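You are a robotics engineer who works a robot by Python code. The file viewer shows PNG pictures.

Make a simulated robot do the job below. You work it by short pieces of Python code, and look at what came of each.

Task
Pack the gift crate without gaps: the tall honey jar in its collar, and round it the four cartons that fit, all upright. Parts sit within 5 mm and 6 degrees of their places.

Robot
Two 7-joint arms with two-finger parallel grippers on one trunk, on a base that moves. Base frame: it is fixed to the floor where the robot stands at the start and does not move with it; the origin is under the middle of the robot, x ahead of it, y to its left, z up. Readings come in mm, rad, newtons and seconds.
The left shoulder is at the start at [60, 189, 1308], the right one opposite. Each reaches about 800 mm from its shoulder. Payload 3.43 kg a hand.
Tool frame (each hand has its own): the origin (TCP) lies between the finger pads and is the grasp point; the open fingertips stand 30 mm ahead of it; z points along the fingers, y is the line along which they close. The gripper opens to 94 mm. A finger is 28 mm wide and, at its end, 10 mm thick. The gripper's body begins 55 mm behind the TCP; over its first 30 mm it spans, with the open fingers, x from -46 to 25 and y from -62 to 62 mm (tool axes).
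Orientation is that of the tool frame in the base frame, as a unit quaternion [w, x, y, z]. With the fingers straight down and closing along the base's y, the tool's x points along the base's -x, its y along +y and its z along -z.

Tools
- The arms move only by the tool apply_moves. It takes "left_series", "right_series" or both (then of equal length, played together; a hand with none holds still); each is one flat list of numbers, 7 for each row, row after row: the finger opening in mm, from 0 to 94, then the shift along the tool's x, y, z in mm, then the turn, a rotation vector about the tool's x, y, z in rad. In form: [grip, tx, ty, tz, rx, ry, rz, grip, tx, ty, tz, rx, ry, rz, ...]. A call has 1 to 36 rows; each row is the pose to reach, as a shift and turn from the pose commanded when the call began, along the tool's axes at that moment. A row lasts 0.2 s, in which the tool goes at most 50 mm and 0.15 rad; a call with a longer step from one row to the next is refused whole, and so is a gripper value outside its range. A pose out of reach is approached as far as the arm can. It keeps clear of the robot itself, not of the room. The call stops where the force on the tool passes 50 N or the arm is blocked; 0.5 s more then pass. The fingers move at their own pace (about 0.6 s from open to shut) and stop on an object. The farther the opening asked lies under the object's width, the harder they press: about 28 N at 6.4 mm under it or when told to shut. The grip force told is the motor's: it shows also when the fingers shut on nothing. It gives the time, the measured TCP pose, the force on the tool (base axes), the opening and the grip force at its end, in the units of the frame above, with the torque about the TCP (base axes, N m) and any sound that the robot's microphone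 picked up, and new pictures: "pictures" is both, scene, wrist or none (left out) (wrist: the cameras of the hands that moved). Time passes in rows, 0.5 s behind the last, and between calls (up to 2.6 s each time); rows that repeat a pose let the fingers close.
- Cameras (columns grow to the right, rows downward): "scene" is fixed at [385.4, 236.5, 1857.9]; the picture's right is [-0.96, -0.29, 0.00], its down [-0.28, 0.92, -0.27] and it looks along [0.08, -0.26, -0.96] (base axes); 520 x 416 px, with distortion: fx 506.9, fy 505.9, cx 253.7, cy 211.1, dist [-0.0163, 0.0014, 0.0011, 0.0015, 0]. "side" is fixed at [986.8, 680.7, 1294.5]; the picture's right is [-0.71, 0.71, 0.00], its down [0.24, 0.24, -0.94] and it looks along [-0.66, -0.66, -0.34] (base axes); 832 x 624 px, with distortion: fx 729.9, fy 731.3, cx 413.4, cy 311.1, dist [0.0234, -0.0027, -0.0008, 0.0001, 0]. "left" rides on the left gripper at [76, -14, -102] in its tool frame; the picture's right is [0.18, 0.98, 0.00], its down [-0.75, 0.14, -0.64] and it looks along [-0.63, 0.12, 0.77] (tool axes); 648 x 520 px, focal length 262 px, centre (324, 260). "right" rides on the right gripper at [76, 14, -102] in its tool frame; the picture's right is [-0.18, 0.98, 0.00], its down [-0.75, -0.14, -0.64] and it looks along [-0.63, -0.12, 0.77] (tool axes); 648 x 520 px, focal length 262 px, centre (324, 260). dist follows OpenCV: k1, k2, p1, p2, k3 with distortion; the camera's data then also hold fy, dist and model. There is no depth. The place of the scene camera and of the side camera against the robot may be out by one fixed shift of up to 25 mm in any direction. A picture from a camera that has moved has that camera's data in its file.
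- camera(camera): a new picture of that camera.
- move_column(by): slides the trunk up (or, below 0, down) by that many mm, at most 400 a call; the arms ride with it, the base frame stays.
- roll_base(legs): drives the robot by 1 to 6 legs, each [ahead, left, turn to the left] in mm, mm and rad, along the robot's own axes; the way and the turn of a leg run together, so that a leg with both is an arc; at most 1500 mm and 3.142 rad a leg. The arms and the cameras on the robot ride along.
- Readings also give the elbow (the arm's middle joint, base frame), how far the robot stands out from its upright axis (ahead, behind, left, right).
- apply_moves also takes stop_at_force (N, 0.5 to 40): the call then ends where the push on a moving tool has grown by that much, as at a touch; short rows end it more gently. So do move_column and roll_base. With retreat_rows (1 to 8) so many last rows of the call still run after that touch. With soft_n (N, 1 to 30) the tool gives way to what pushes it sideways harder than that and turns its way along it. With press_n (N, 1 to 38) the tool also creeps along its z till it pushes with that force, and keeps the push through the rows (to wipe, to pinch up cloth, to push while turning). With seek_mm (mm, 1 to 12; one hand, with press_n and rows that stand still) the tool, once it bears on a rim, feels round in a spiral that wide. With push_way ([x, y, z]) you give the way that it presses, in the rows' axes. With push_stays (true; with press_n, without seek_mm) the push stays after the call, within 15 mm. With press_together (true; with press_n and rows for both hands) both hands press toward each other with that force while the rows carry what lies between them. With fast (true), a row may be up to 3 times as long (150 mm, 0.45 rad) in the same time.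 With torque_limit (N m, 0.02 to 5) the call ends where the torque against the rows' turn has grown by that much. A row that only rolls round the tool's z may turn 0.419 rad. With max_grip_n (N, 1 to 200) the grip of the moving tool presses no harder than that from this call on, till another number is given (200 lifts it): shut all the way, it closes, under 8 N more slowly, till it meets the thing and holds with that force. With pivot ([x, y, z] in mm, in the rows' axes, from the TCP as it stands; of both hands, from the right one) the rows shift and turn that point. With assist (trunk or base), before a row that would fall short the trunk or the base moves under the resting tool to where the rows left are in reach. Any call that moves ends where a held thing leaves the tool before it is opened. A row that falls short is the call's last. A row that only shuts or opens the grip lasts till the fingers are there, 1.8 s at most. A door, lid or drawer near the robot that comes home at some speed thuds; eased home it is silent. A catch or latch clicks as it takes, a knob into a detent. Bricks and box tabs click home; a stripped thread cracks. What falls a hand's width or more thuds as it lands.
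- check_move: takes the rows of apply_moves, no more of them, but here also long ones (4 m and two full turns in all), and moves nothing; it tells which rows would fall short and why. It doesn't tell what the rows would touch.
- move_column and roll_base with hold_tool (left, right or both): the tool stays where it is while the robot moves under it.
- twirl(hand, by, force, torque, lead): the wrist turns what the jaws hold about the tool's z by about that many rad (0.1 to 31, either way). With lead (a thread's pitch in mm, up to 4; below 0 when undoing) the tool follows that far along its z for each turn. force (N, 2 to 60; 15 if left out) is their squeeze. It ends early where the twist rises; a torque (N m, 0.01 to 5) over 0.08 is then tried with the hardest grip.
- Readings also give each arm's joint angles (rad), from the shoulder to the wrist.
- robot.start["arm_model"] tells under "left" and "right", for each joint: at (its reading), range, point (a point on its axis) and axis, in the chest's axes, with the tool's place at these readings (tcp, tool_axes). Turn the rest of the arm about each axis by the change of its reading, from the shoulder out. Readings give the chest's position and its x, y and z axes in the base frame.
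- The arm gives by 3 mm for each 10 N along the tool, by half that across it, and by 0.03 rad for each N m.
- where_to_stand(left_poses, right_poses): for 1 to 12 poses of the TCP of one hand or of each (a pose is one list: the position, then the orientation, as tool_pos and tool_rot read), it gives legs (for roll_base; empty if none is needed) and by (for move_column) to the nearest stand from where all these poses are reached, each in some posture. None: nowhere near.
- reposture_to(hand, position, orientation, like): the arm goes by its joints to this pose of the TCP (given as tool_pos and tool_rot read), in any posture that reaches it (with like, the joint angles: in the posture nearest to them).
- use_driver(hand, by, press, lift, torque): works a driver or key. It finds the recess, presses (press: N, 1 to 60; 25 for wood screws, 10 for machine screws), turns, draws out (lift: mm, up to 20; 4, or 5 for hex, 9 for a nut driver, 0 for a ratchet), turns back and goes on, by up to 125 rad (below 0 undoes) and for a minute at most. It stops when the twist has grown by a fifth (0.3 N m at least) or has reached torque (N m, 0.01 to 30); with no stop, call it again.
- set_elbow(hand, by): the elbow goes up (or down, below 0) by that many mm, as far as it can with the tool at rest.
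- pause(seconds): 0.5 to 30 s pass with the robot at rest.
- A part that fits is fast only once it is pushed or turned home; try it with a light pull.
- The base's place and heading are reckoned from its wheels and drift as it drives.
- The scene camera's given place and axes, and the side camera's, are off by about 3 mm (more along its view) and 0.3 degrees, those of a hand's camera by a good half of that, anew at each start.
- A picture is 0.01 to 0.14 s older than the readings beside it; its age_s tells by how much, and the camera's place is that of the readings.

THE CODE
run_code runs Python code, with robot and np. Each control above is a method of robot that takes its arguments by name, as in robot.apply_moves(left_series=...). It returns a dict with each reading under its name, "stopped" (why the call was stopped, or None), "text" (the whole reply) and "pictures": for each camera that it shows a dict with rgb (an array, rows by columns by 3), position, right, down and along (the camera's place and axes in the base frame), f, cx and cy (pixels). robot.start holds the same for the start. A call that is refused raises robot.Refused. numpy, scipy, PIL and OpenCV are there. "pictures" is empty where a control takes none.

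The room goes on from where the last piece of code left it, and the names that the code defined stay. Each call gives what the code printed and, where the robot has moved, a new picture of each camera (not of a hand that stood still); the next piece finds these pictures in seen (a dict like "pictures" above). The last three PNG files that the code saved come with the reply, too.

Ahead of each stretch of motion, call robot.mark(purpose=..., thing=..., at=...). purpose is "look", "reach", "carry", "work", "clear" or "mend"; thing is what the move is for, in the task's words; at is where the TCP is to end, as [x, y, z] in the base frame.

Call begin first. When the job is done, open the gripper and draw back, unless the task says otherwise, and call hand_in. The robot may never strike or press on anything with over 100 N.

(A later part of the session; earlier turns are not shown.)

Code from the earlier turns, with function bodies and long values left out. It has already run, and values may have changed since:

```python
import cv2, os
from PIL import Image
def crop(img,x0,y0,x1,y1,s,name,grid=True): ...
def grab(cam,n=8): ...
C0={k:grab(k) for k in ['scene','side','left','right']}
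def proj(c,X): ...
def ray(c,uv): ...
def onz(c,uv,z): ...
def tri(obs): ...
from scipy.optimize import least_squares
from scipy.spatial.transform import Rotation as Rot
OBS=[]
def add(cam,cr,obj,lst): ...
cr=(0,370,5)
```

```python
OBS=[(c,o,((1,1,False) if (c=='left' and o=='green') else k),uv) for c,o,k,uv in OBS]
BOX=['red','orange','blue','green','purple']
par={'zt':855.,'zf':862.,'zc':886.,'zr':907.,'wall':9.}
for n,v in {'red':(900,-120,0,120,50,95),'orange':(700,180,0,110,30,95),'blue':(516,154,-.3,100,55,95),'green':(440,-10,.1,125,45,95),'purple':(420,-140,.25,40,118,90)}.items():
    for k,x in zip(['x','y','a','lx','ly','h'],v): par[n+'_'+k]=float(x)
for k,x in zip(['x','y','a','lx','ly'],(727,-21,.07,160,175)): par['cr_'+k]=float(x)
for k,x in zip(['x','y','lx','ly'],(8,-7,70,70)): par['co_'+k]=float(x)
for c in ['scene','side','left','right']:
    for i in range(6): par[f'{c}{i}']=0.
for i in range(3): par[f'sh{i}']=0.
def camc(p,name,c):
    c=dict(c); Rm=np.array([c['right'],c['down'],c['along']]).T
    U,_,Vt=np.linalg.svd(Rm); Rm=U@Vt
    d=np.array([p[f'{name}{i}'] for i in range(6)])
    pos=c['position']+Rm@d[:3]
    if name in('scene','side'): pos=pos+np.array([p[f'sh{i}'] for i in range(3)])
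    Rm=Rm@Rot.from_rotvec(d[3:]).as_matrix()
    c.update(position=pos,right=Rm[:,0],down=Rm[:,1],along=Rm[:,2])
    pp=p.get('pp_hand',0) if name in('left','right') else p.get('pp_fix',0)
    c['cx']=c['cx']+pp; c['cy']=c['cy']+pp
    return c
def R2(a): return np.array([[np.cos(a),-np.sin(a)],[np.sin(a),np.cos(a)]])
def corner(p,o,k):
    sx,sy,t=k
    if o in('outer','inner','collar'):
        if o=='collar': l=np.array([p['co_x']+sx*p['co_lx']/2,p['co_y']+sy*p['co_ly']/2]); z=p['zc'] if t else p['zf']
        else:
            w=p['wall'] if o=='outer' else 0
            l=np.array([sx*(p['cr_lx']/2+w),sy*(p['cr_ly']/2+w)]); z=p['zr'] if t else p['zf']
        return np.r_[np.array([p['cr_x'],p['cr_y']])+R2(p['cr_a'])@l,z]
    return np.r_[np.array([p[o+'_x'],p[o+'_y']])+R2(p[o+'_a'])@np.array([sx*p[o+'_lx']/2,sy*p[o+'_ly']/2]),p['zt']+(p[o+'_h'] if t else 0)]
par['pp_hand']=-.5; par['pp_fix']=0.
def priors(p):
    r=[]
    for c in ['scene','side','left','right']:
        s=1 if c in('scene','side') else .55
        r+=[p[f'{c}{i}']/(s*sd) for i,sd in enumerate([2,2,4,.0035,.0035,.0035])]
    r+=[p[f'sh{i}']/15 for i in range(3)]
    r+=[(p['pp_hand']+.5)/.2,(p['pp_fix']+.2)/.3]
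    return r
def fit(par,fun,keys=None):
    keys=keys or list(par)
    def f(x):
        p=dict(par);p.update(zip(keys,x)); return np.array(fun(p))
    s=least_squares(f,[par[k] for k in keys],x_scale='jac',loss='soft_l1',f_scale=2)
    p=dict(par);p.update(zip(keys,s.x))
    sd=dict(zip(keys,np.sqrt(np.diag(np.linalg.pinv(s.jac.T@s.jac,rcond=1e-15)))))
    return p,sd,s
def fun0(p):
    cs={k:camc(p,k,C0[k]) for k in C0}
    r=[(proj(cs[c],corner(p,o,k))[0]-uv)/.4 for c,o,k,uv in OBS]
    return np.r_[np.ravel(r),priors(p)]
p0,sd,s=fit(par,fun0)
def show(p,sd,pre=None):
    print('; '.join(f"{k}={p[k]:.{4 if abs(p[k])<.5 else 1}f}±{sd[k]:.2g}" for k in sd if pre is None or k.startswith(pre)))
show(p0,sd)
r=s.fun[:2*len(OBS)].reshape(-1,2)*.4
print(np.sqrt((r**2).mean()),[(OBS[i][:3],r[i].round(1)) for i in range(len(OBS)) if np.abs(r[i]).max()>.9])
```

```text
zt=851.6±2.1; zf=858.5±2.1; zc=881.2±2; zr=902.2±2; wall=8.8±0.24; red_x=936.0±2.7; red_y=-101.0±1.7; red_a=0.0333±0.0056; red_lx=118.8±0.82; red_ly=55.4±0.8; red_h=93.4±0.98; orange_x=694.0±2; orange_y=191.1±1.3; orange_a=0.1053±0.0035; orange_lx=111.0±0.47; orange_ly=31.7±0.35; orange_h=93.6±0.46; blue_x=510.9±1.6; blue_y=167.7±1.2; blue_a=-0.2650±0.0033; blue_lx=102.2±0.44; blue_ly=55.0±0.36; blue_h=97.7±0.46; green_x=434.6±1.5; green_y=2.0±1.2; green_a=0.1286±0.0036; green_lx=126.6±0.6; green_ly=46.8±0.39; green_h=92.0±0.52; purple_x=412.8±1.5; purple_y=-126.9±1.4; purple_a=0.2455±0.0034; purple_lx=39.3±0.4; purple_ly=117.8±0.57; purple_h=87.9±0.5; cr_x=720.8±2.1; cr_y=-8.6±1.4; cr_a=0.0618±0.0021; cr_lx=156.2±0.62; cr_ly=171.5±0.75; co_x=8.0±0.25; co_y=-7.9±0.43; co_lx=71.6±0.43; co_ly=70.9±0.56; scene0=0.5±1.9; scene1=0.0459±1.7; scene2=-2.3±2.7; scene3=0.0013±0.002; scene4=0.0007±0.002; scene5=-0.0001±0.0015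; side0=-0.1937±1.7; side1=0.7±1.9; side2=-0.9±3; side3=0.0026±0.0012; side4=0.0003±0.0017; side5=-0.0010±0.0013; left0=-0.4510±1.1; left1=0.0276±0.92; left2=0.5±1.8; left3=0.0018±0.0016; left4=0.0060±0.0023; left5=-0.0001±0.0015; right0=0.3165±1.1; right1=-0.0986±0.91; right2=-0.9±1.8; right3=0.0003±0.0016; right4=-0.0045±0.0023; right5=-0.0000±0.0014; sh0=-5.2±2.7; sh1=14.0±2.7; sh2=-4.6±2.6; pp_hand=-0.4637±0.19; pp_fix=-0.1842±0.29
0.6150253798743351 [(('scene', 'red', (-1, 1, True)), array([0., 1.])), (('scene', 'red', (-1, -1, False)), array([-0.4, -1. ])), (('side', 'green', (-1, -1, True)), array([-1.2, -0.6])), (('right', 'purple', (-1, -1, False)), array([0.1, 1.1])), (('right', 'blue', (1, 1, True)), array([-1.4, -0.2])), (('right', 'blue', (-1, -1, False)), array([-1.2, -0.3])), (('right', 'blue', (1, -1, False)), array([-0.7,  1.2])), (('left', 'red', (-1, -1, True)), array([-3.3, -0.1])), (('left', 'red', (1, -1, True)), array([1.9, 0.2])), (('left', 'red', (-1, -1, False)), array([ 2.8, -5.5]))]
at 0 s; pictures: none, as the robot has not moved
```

```python
from scipy.ndimage import map_coordinates, gaussian_filter
def Rq(q): return Rot.from_quat([q[1],q[2],q[3],q[0]]).as_matrix()
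def Rz(a): return Rot.from_rotvec([0,0,a]).as_matrix()
def mkview(name,c,rd,poses):
    v=dict(name=name,c=c,poses=dict(poses),hands={h:(np.array(rd[h+'_tool_pos'],float),Rq(rd[h+'_tool_rot']),rd[h+'_opening']) for h in('left','right')})
    v['img']=gaussian_filter((c['rgb']/255.)**1.5*255,(.5,.5,0)); return v
# a pose key: object name (at start), name@tag (free 6 dof world pose)
def opose(p,o,key):
    if key==o: return np.array([p[o+'_x'],p[o+'_y'],p['zt']]),Rz(p.get(o+'_a',0))
    return np.array([p[key+'_x'],p[key+'_y'],p.get(key+'_z',p['zf'])]),Rot.from_rotvec([p.get(key+'_rx',0),p.get(key+'_ry',0),0]).as_matrix()@Rz(p.get(key+'_a',0))
def boxedges(lo,hi,top=True,bot=True,ver=True):
    c=[(lo[0],lo[1]),(hi[0],lo[1]),(hi[0],hi[1]),(lo[0],hi[1])];E=[]
    for i in range(4):
        a,b=c[i],c[(i+1)%4]
        if top:E.append(('l',(*a,hi[2]),(*b,hi[2])))
        if bot:E.append(('l',(*a,lo[2]),(*b,lo[2])))
        if ver:E.append(('l',(*a,lo[2]),(*a,hi[2])))
    return E
def geom(p,o,key,cam):
    if o=='crate':
        t,R=np.array([p['cr_x'],p['cr_y'],0]),Rz(p['cr_a']); a,b,w=p['cr_lx']/2,p['cr_ly']/2,p['wall']
        cl=(p['co_x']-p['co_lx']/2,p['co_y']-p['co_ly']/2,p['zf']);ch=(p['co_x']+p['co_lx']/2,p['co_y']+p['co_ly']/2,p['zc'])
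        E=boxedges((-a,-b,p['zf']),(a,b,p['zr']),ver=False)+boxedges((-a-w,-b-w,p['zt']+16),(a+w,b+w,p['zr']),bot=False)+boxedges(cl,ch)
        E+=[('c',(p['co_x'],p['co_y'],p['zc']),p['co_r']),('c',(p['co_x'],p['co_y'],p['zf']),p['co_r'])]
        z0,z1=p['zt'],p['zr']
        S=[((-a-w,-b-w,z0),(-a,b+w,z1)),((a,-b-w,z0),(a+w,b+w,z1)),((-a-w,-b-w,z0),(a+w,-b,z1)),((-a-w,b,z0),(a+w,b+w,z1))]
        return t,R,E,S
    t,R=opose(p,o,key)
    if o=='jar':
        h,r,rl=p['jar_h'],p['jar_r'],p['jar_rl']
        E=[('c',(0,0,h),rl),('c',(0,0,1),r-.5)]
        cp=R.T@(cam['position']-t);d=np.hypot(*cp[:2]);a0=np.arctan2(cp[1],cp[0])
        for rr,z0,z1 in[(r,6,h-32),(rl,h-14,h-2)]:
            da=np.arccos(min(1,rr/d))
            for s_ in(1,-1):
                xy=(rr*np.cos(a0+s_*da),rr*np.sin(a0+s_*da));E.append(('l',(*xy,z0),(*xy,z1)))
        return t,R,E,[]
    lo=(-p[o+'_lx']/2,-p[o+'_ly']/2,0);hi=(p[o+'_lx']/2,p[o+'_ly']/2,p[o+'_h'])
    return t,R,boxedges(lo,hi),[(lo,hi)]
def epts(e,s):
    s=np.asarray(s)
    if e[0]=='l': return np.array(e[1])+s[:,None]*(np.array(e[2])-np.array(e[1]))
    return np.array(e[1])+e[2]*np.stack([np.cos(2*np.pi*s),np.sin(2*np.pi*s),0*s],-1)
def hitbox(C,X,t,R,lo,hi,m=-.25):
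    o=R.T@(C-t);d=(X-C)@R;d=np.where(np.abs(d)<1e-9,1e-9,d)
    a=(np.array(lo)-m-o)/d;b=(np.array(hi)+m-o)/d
    t0=np.minimum(a,b).max(1);t1=np.maximum(a,b).min(1)
    return (t0<t1)&(t0<1)&(t1>0)
def hitcyl(C,X,t,R,r,z0,z1):
    o=R.T@(C-t);d=(X-C)@R
    A=(d[:,:2]**2).sum(1);B=d[:,:2]@o[:2];Cc=o[:2]@o[:2]-r*r;D=B*B-A*Cc;sq=np.sqrt(np.maximum(D,0))
    a=(z0-o[2])/d[:,2];b=(z1-o[2])/d[:,2]
    t0=np.maximum((-B-sq)/A,np.minimum(a,b));t1=np.minimum((-B+sq)/A,np.maximum(a,b))
    return (D>0)&(t0<t1)&(t0<1)&(t1>0)
def handboxes(op,own):
    B=[]
    for s_ in(1,-1):
        for (x,y0,y1,z0,z1) in[(14,0,11,10,31),(15,0,20,-40,12),(18,-3,26,-75,-36)]:
            ys=sorted([s_*(op/2+y0),s_*(op/2+y1)]);B.append(((-x,ys[0],z0),(x,ys[1],z1)))
    B.append(((-46,-58,-90),(22,58,-53)))
    B.append(((-46,-62,-140),(40,62,-83)))
    if not own: B+= [((-55,-65,-400),(55,65,-80)),((0,-45,-140),(100,45,-80))]
    return B
def visible(p,v,cam,X,own):
    C=cam['position'];vis=((X-C)@cam['along'])>20
    for o,key in v['poses'].items():
        t,R,E,S=geom(p,o,key,cam); m=-.25 if o==own else .8
        for lo,hi in S: vis&=~hitbox(C,X,t,R,lo,hi,m)
        if o=='jar':
            mm=-1 if o==own else 2
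            vis&=~hitcyl(C,X,t,R,p['jar_r']+mm,0,p['jar_h']-20)&~hitcyl(C,X,t,R,p['jar_rl']+mm,0,p['jar_h']+mm)
        if o=='crate':
            L=(X-t)@R;Cl=R.T@(C-t)
            for f in np.linspace(.06,1,12):
                z=L[:,2]+f*(p['zc']-.2-L[:,2]);Q=L+(Cl-L)*((z-L[:,2])/(Cl[2]-L[:,2]))[:,None]
                dx=Q[:,0]-p['co_x'];dy=Q[:,1]-p['co_y']
                vis&=~((L[:,2]<p['zc']-.5)&(abs(dx)<p['co_lx']/2-.2)&(abs(dy)<p['co_ly']/2-.2)&(np.hypot(dx,dy)>p['co_r']+.2))
    for h,(t,R,op) in v['hands'].items():
        for lo,hi in handboxes(op,h==v['name']): vis&=~hitbox(C,X,t,R,lo,hi,1.5)
    return vis
def measure(p,v,w=2.5,objs=None,thr=4,step=3):
    cam=camc(p,v['name'],v['c']);H,W=v['img'].shape[:2];M=[]
    for o,key in v['poses'].items():
        if objs and o not in objs: continue
        t,R,E,S=geom(p,o,key,cam)
        for i,e in enumerate(E):
            X=epts(e,np.linspace(0,1,17))@R.T+t
            if (((X-cam['position'])@cam['along'])<10).any(): continue
            q=proj(cam,X);Lp=np.linalg.norm(np.diff(q,axis=0),axis=1).sum()
            if Lp<7: continue
            n=int(min(max(2,Lp/step),30 if e[0]=='l' else 60));mg=max(2.5/Lp,.04) if e[0]=='l' else .5/n
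            s=np.linspace(mg,1-mg,n);X=epts(e,s)@R.T+t;q=proj(cam,X)
            tg=proj(cam,epts(e,s+1e-4)@R.T+t)-q;tg/=np.linalg.norm(tg,axis=1)[:,None];nr=np.stack([-tg[:,1],tg[:,0]],-1)
            ok=visible(p,v,cam,X,o)&(q[:,0]>4)&(q[:,0]<W-5)&(q[:,1]>4)&(q[:,1]<H-5)
            if not ok.any(): continue
            s,q,tg,nr=s[ok],q[ok],tg[ok],nr[ok]
            ds=np.arange(-w-.5,w+.51,.125)
            pts=q[:,None,None]+nr[:,None,None]*ds[None,:,None,None]+tg[:,None,None]*np.array([-1.2,-.6,0,.6,1.2])[None,None,:,None]
            pr=np.stack([map_coordinates(v['img'][...,c],[pts[...,1],pts[...,0]],order=1).mean(2) for c in range(3)],-1)
            g=np.linalg.norm(pr[:,8:]-pr[:,:-8],axis=2);dd=ds[4:-4]
            j=g.argmax(1);gm=g.max(1);ok=(j>0)&(j<len(dd)-1)&(gm>thr)
            if ok.sum()<2: continue
            M.append((o,key,i,s[ok],(q+nr*dd[j][:,None])[ok],nr[ok],np.minimum(1,gm[ok]/20)*min(1,(6/ok.sum())**.5)))
    v['M']=M
def eres(p,v):
    cam=camc(p,v['name'],v['c']);G={};X=[]
    if not v['M']: return np.zeros(0)
    for o,key,i,s,q,nr,wt in v['M']:
        if o not in G:G[o]=geom(p,o,key,cam)
        t,R,E,S=G[o];X.append(epts(E[i],s)@R.T+t)
    q=np.vstack([m[4] for m in v['M']]);nr=np.vstack([m[5] for m in v['M']]);wt=np.concatenate([m[6] for m in v['M']])
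    return ((proj(cam,np.vstack(X))-q)*nr).sum(1)*wt/.3
def overlay(p,v,box,s,name,pts=True):
    cam=camc(p,v['name'],v['c']);x0,y0,x1,y1=box
    im=cv2.resize(v['c']['rgb'][y0:y1,x0:x1],None,fx=s,fy=s,interpolation=cv2.INTER_CUBIC).copy()
    for o,key in v['poses'].items():
        t,R,E,S=geom(p,o,key,cam)
        for e in E:
            X=epts(e,np.linspace(0,1,90))@R.T+t;X=X[visible(p,v,cam,X,o)]
            if len(X):
                for q in (proj(cam,X)-[x0,y0]+.5)*s:
                    if abs(q).max()<1e4: cv2.circle(im,(int(q[0]),int(q[1])),0,(0,255,255),-1)
    if pts:
        for m in v.get('M',[]):
            for q in (m[4]-[x0,y0]+.5)*s: cv2.circle(im,(int(q[0]),int(q[1])),1,(255,0,255),-1)
    Image.fromarray(im).save(name)
cs={k:camc(p0,k,C0[k]) for k in C0}
J=tri([(cs['scene'],(990/4-.5,60+211/4-.5)),(cs['side'],(615/3-.5,270+66/3-.5)),(cs['right'],(220+268/3-.5,90+598/3-.5))]);print(J)
p1=dict(p0);p1.update(jar_x=J[0][0],jar_y=J[0][1],jar_h=J[0][2]-p0['zt'],jar_r=29.,jar_rl=26.5,co_r=31.)
POSES={o:o for o in BOX+['jar','crate']}
V=[mkview(k,C0[k],robot.start,POSES) for k in C0]
import time;t0=time.time()
for it in range(3):
    for v in V: measure(p1,v,w=[2.5,2,1.5][it])
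    p1,sd,s=fit(p1,lambda p:np.concatenate([eres(p,v) for v in V]+[priors(p)]))
show(p1,sd);print(time.time()-t0,[np.sqrt((eres(p1,v)**2).mean()) for v in V])
overlay(p1,V[0],(0,60,340,340),4,'a.png');overlay(p1,V[1],(0,270,460,624),3,'b.png');overlay(p1,V[3],(220,90,630,320),3,'c.png')
```

```text
(array([ 516.61546239, -169.20836075,  976.18955846]), [array([ 0.3, -0.3]), array([-0. ,  0.3]), array([0.5, 0.1])])
zt=852.7±1.8; zf=860.8±1.8; zc=884.4±1.8; zr=905.1±1.7; wall=8.7±0.095; red_x=935.8±2.4; red_y=-100.9±1.5; red_a=0.0213±0.0033; red_lx=118.7±0.5; red_ly=55.6±0.32; red_h=97.6±0.8; orange_x=694.8±1.8; orange_y=191.2±1.1; orange_a=0.0995±0.0022; orange_lx=111.1±0.33; orange_ly=31.3±0.17; orange_h=95.1±0.3; blue_x=511.5±1.5; blue_y=167.1±0.95; blue_a=-0.2677±0.0022; blue_lx=102.9±0.31; blue_ly=55.2±0.19; blue_h=98.7±0.3; green_x=435.6±1.4; green_y=1.9±1; green_a=0.1277±0.0019; green_lx=126.7±0.38; green_ly=47.4±0.18; green_h=92.7±0.29; purple_x=413.5±1.4; purple_y=-126.4±1.2; purple_a=0.2332±0.0021; purple_lx=39.5±0.19; purple_ly=119.0±0.37; purple_h=88.9±0.28; cr_x=721.3±1.9; cr_y=-8.3±1.2; cr_a=0.0624±0.0016; cr_lx=156.1±0.46; cr_ly=172.0±0.5; co_x=7.9±0.094; co_y=-7.9±0.16; co_lx=71.5±0.23; co_ly=71.8±0.3; scene0=0.8±1.8; scene1=0.6±1.6; scene2=-1.7±2.5; scene3=0.0002±0.0013; scene4=-0.0001±0.0013; scene5=0.0011±0.0013; side0=-0.8±1.6; side1=0.3976±1.8; side2=-1.3±2.6; side3=0.0006±0.00082; side4=0.0014±0.0014; side5=0.0001±0.0007; left0=-0.2230±1; left1=-1.0±0.99; left2=0.4246±1.6; left3=-0.0042±0.0012; left4=0.0024±0.0012; left5=0.0007±0.0012; right0=0.3887±1; right1=1.0±0.97; right2=-0.7±1.6; right3=0.0008±0.0012; right4=-0.0036±0.0013; right5=-0.0016±0.0011; sh0=-5.8±2.4; sh1=13.1±2.2; sh2=-2.2±2.4; pp_hand=-0.8±0.24; pp_fix=0.2886±0.39; jar_x=517.7±1.6; jar_y=-168.3±1.3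; jar_h=126.5±0.41; jar_r=29.8±0.12; jar_rl=26.6±0.18; co_r=31.1±0.15
4.6467063426971436 [np.float64(0.8237922473649874), np.float64(0.6302707414820126), np.float64(0.6738621196508349), np.float64(0.59747430261972)]
at 0 s; pictures: a.png, b.png, c.png
```

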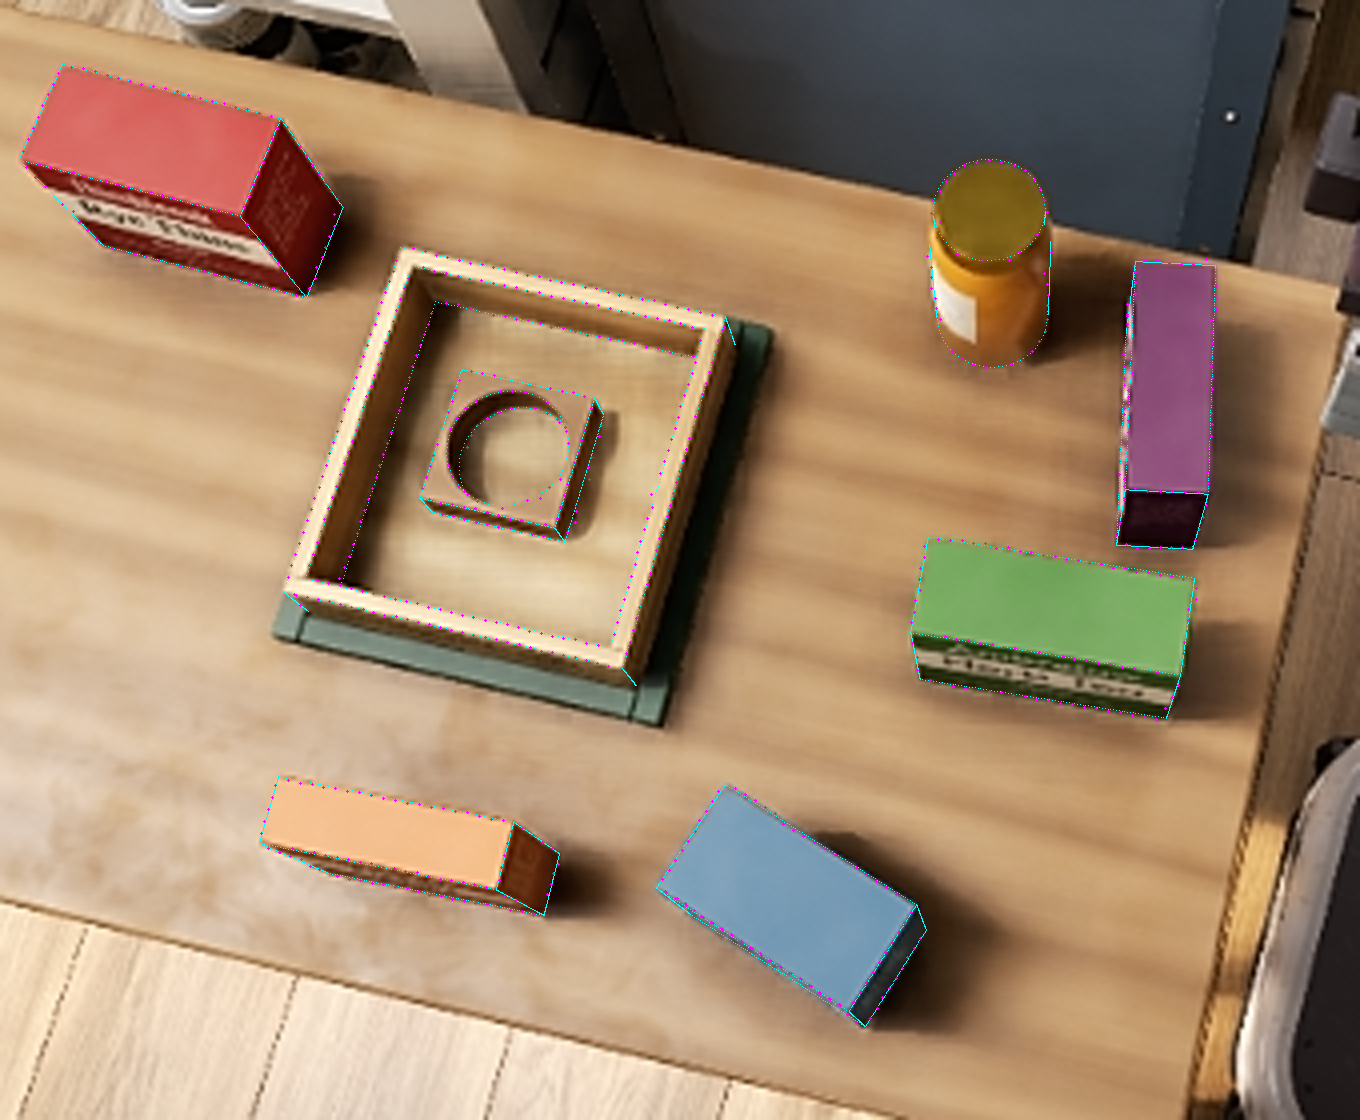

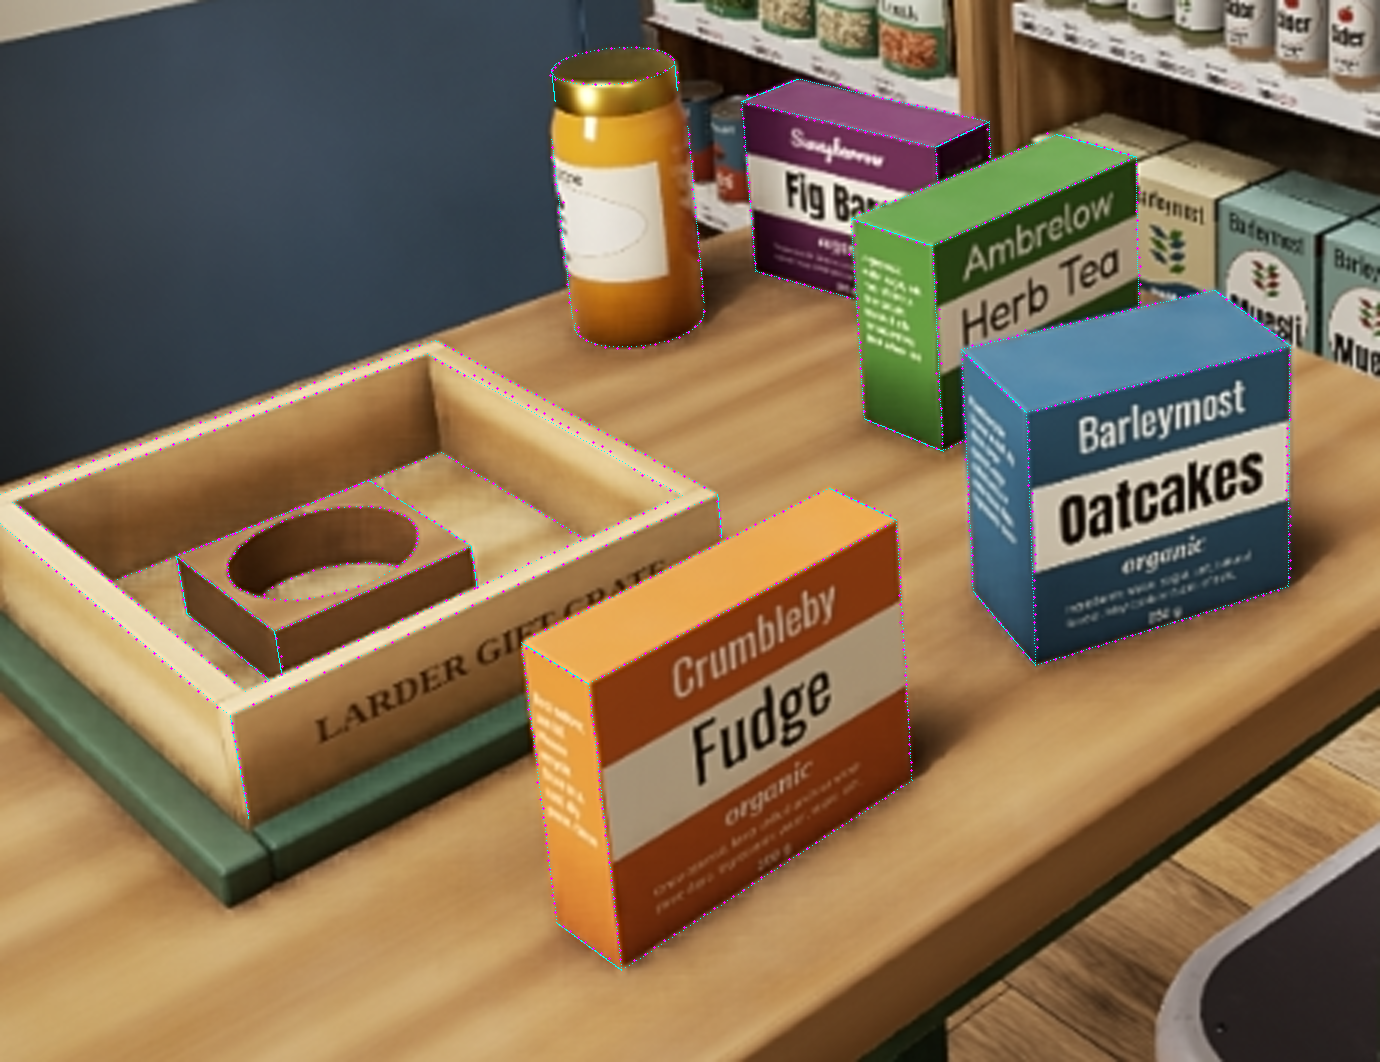

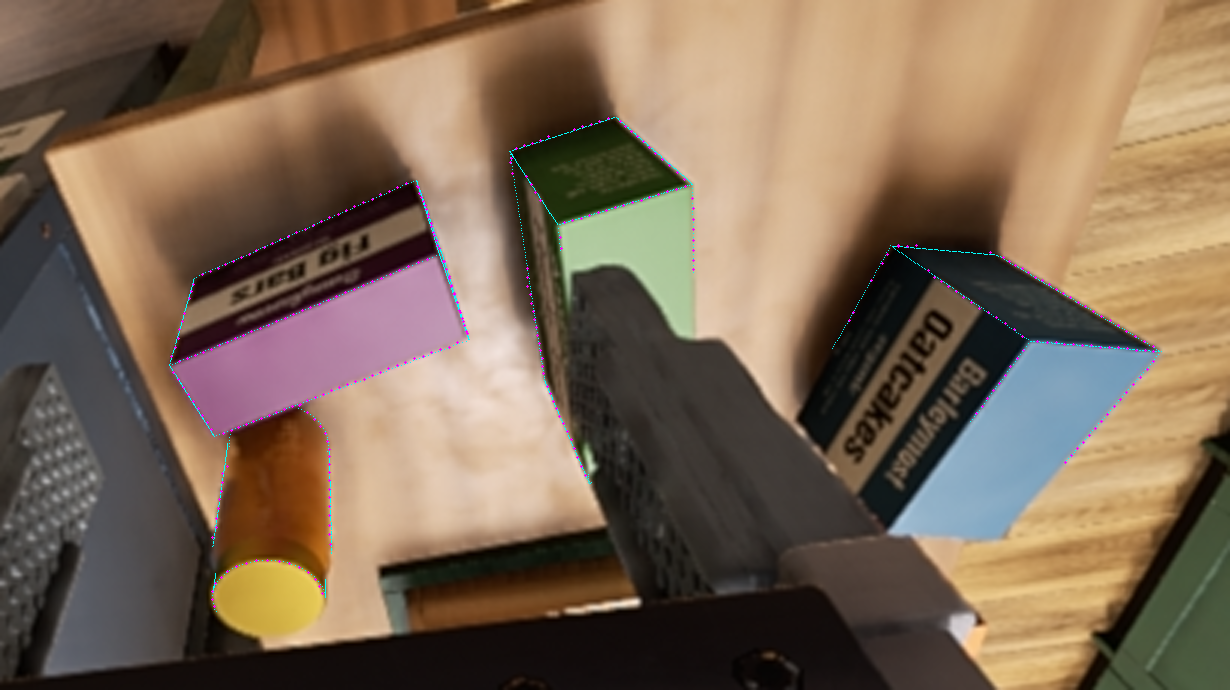

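```python
p=p1
cs={k:camc(p,k,C0[k]) for k in C0}
print('table corners',onz(cs['scene'],(293,355),p['zt']),onz(cs['right'],(235,141),p['zt']),onz(cs['scene'],(0,62),p['zt']))
print('sign corner',tri([(cs['scene'],(296,40)),(cs['side'],(175,246))]))
print('bolt',tri([(cs['scene'],(307,88.5)),(cs['side'],(204,327))]),tri([(cs['scene'],(316,45)),(cs['side'],(199,241))]))
print('base front',onz(cs['scene'],(318,300),250),onz(cs['scene'],(318,300),300))
def Rdown(yaw): return Rz(yaw)@np.diag([-1.,1,-1])
def quat(R):
    q=Rot.from_matrix(R).as_quat();return [float(q[3]),float(q[0]),float(q[1]),float(q[2])]
def slots(p):
    a,b=p['cr_lx']/2,p['cr_ly']/2;x0,x1=p['co_x']-p['co_lx']/2,p['co_x']+p['co_lx']/2;y0,y1=p['co_y']-p['co_ly']/2,p['co_y']+p['co_ly']/2
    return {'orange':(x1,a,-b,y1),'purple':(-a,x1,-b,y0),'green':(-a,x0,y0,b),'blue':(x0,a,y1,b),'jar':(x0,x1,y0,y1)}
def c2w(p,l): return np.array([p['cr_x'],p['cr_y']])+R2(p['cr_a'])@np.array(l)
for o,s_ in slots(p).items(): print(o,round(s_[1]-s_[0],1),round(s_[3]-s_[2],1),c2w(p,[(s_[0]+s_[1])/2,(s_[2]+s_[3])/2]).round(1))
def ps(x,y,z,yaw): return [x,y,z]+quat(Rdown(yaw))
h=np.pi/2
L=[ps(695,191,940,.1),ps(695,191,1030,.1),ps(784,-34,945,.062-h),ps(784,-34,1030,.062-h),ps(511,167,940,-.27),ps(743,50,950,.062),ps(743,50,1070,.062)]
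Rr=[ps(413,-126,935,.233-h),ps(413,-126,1050,.233-h),ps(708,-74,940,.062),ps(708,-74,1060,.062),ps(436,2,940,.13),ps(667,10,945,.062+h),ps(667,10,1060,.062+h),ps(518,-168,985,0),ps(730,-16,1110,.062)]
print(robot.where_to_stand(left_poses=L)['text']);print(robot.where_to_stand(right_poses=Rr)['text']);print(robot.where_to_stand(left_poses=L,right_poses=Rr)['text'])
crop(C0['side']['rgb'],640,0,832,280,4,'a.png');crop(C0['side']['rgb'],270,0,420,210,5,'b.png');crop(C0['scene']['rgb'],290,0,520,220,5,'c.png')
```

```text
table corners [306.10669646 234.68163882 852.66745015] [ 338.16248775 -239.39461128  852.66745015] [1109.49857766 -190.37122961  852.66745015]
sign corner (array([ 468.15293407, -332.94774782, 1001.51851038]), [array([-0.3, -0.5]), array([0.7, 0.3])])
bolt (array([ 432.56509638, -323.04179156,  859.542114  ]), [array([-2., -3.]), array([4.8, 1.3])]) (array([ 427.89344758, -332.50381725, 1002.25702041]), [array([-0.2, -0.4]), array([0.5, 0.2])])
base front [231.64045016  42.30556191 250.        ] [236.20903886  48.77919342 300.        ]
orange 34.3 114.0 [783.9 -33.4]
purple 121.7 42.1 [708.2 -74.1]
green 50.2 129.8 [667.2   9.5]
blue 105.9 58.0 [742.8  50.2]
jar 71.5 71.8 [729.7 -15.7]
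legs: [[75.0, 75.0, 0.0], [0.0, 0.0, -1.571]]
by: -100.0
legs: [[375.0, 450.0, 0.0]]
by: 0.0
legs: None
by: None
at 0 s; pictures: scene, side, a.png, b.png, c.png
```

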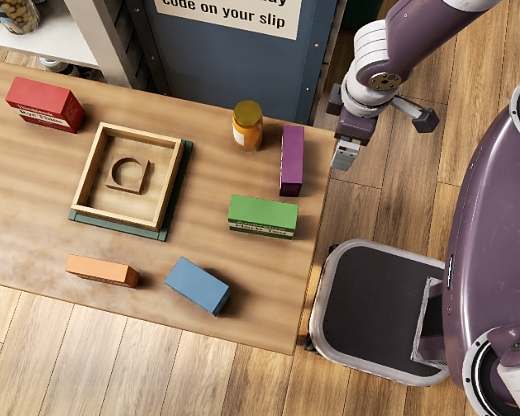

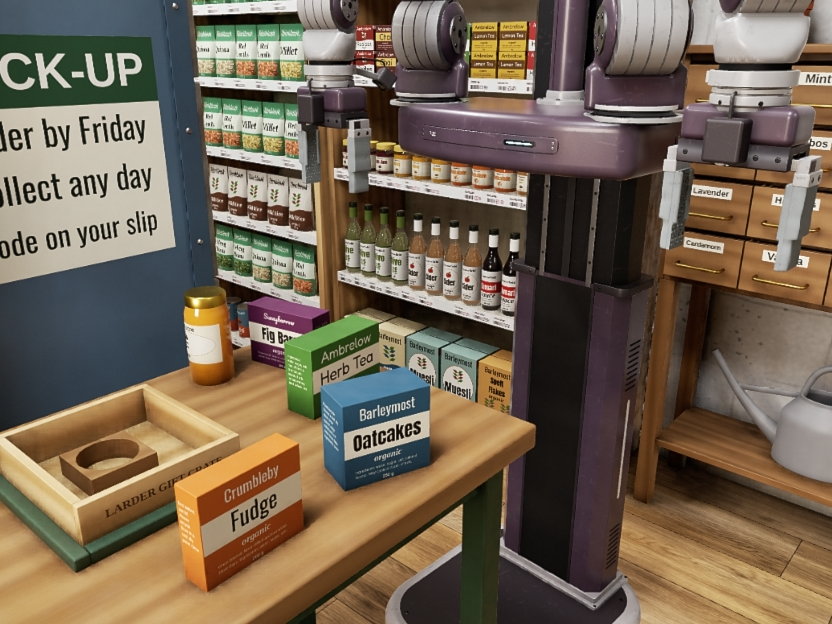

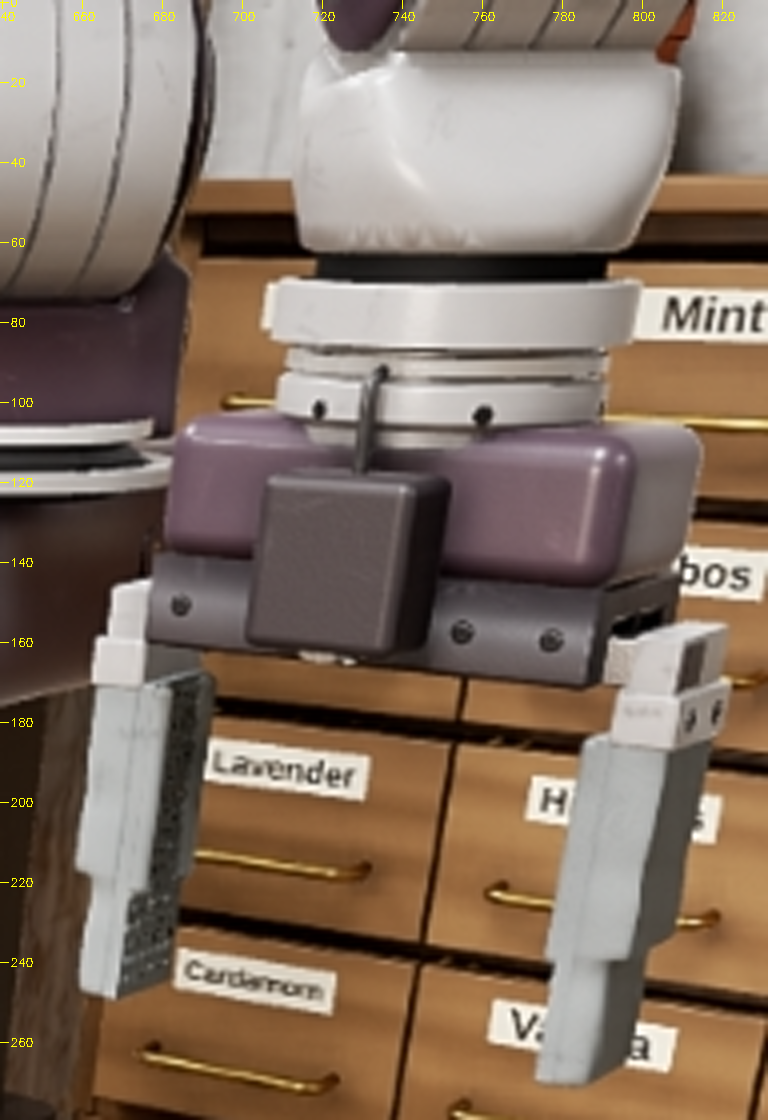

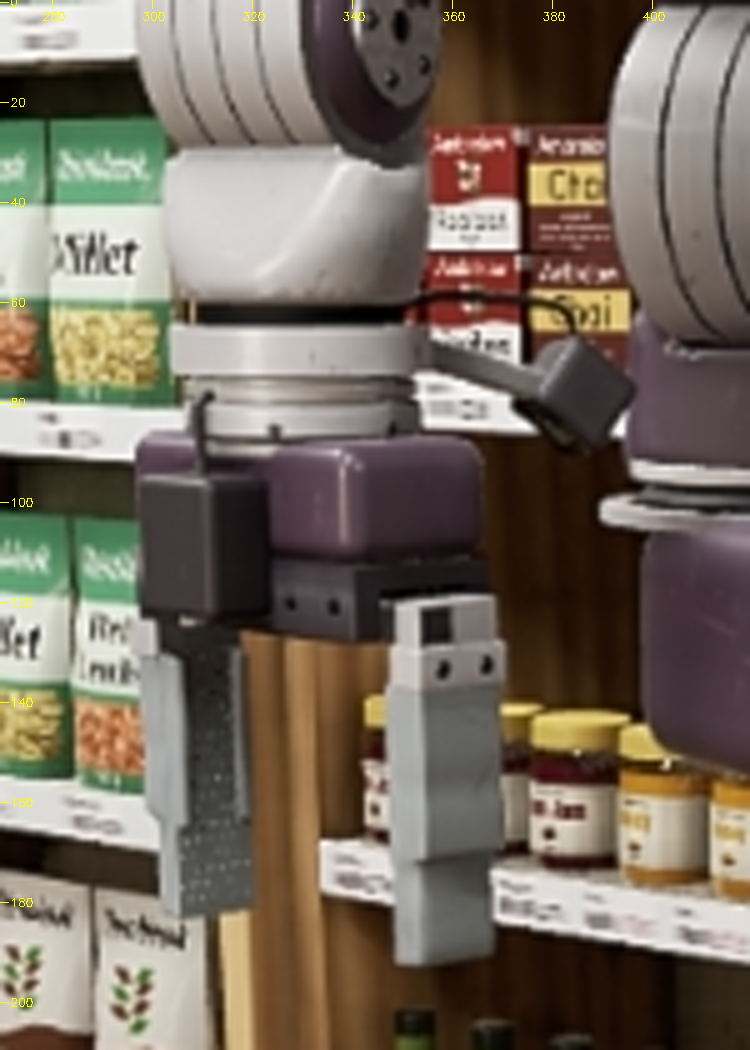

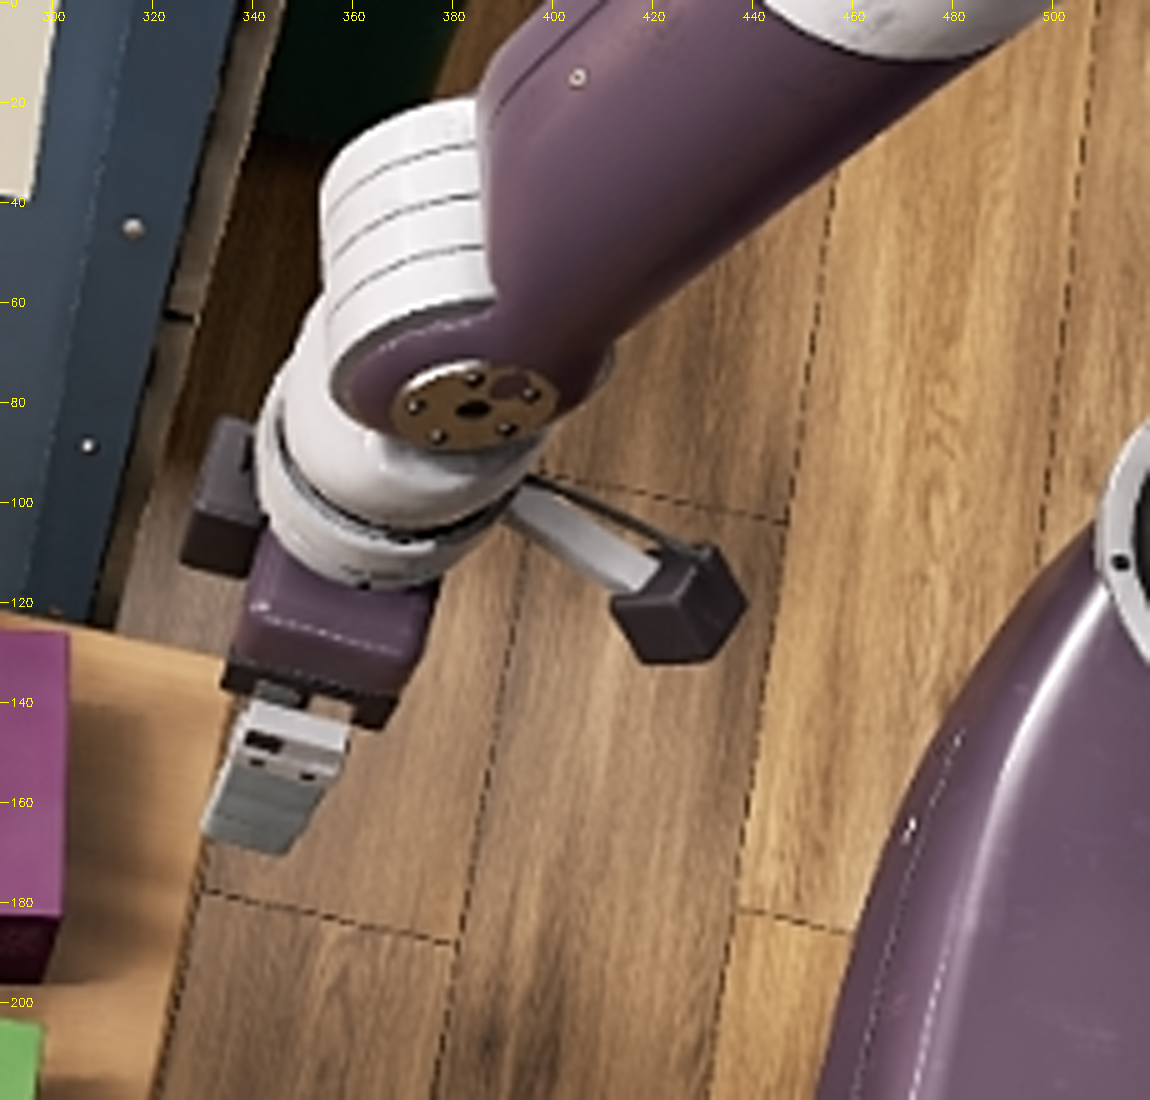

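```python
crop(C0['scene']['rgb'],280,210,520,416,5,'a.png');crop(C0['side']['rgb'],280,380,720,624,3,'b.png');crop(C0['left']['rgb'],0,0,330,300,4,'c.png')
def rows_from(pos,R,way):
    out=[]
    for g,P_,R_ in way:
        out+=[float(g)]+list(map(float,R.T@(np.array(P_)-pos)))+list(map(float,Rot.from_matrix(R.T@R_).as_rotvec()))
    return out
rd=robot.start
def chk(stand,W):
    bx,by,th=stand
    way=[(60,np.r_[R2(-th)@(np.array(w[:2])-[bx,by]),w[2]],Rdown(w[3]-th)) for w in W]
    return robot.check_move(left_series=rows_from(np.array(rd['left_tool_pos']),Rq(rd['left_tool_rot']),way))['text']
W=[(413,-126,1030,.233-h),(413,-126,935,.233-h),(413,-126,1080,.233-h),(708,-74,1020,.062),(708,-74,940,.062),(708,-74,1020,.062),
(436,2,1020,.128),(436,2,938,.128),(436,2,1020,.128),(667,10,1050,.062-h),(667,10,945,.062-h),(667,10,1020,.062-h),
(511,167,1020,-.27),(511,167,945,-.27),(511,167,1060,-.27),(743,50,1060,.062),(743,50,950,.062),(743,50,1020,.062),
(695,191,1020,.1),(695,191,940,.1),(695,191,1060,.1),(784,-26,1060,.062-h),(784,-26,945,.062-h),(784,-26,1030,.062-h),
(518,-168,1050,-h),(518,-168,985,-h),(518,-168,1110,-h),(730,-16,1110,.062-h),(730,-16,995,.062-h)]
for st in[(70,167,-1.505),(70,140,-1.505),(60,120,-1.505)]: print(st,chk(st,W))
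```

```text
Traceback (most recent call last):
  File "code8", line 18, in <module>
    for st in[(70,167,-1.505),(70,140,-1.505),(60,120,-1.505)]: print(st,chk(st,W))
                                                                         ~~~^^^^^^
  File "code8", line 12, in chk
    return robot.check_move(left_series=rows_from(np.array(rd['left_tool_pos']),Rq(rd['left_tool_rot']),way))['text']
           ~~~~~~~~~~~~~~~~^^^^^^^^^^^^^^^^^^^^^^^^^^^^^^^^^^^^^^^^^^^^^^^^^^^^^^^^^^^^^^^^^^^^^^^^^^^^^^^^^^
Refused: row 28 goes too far
at 0 s; pictures: scene, side, a.png, b.png, c.png
```

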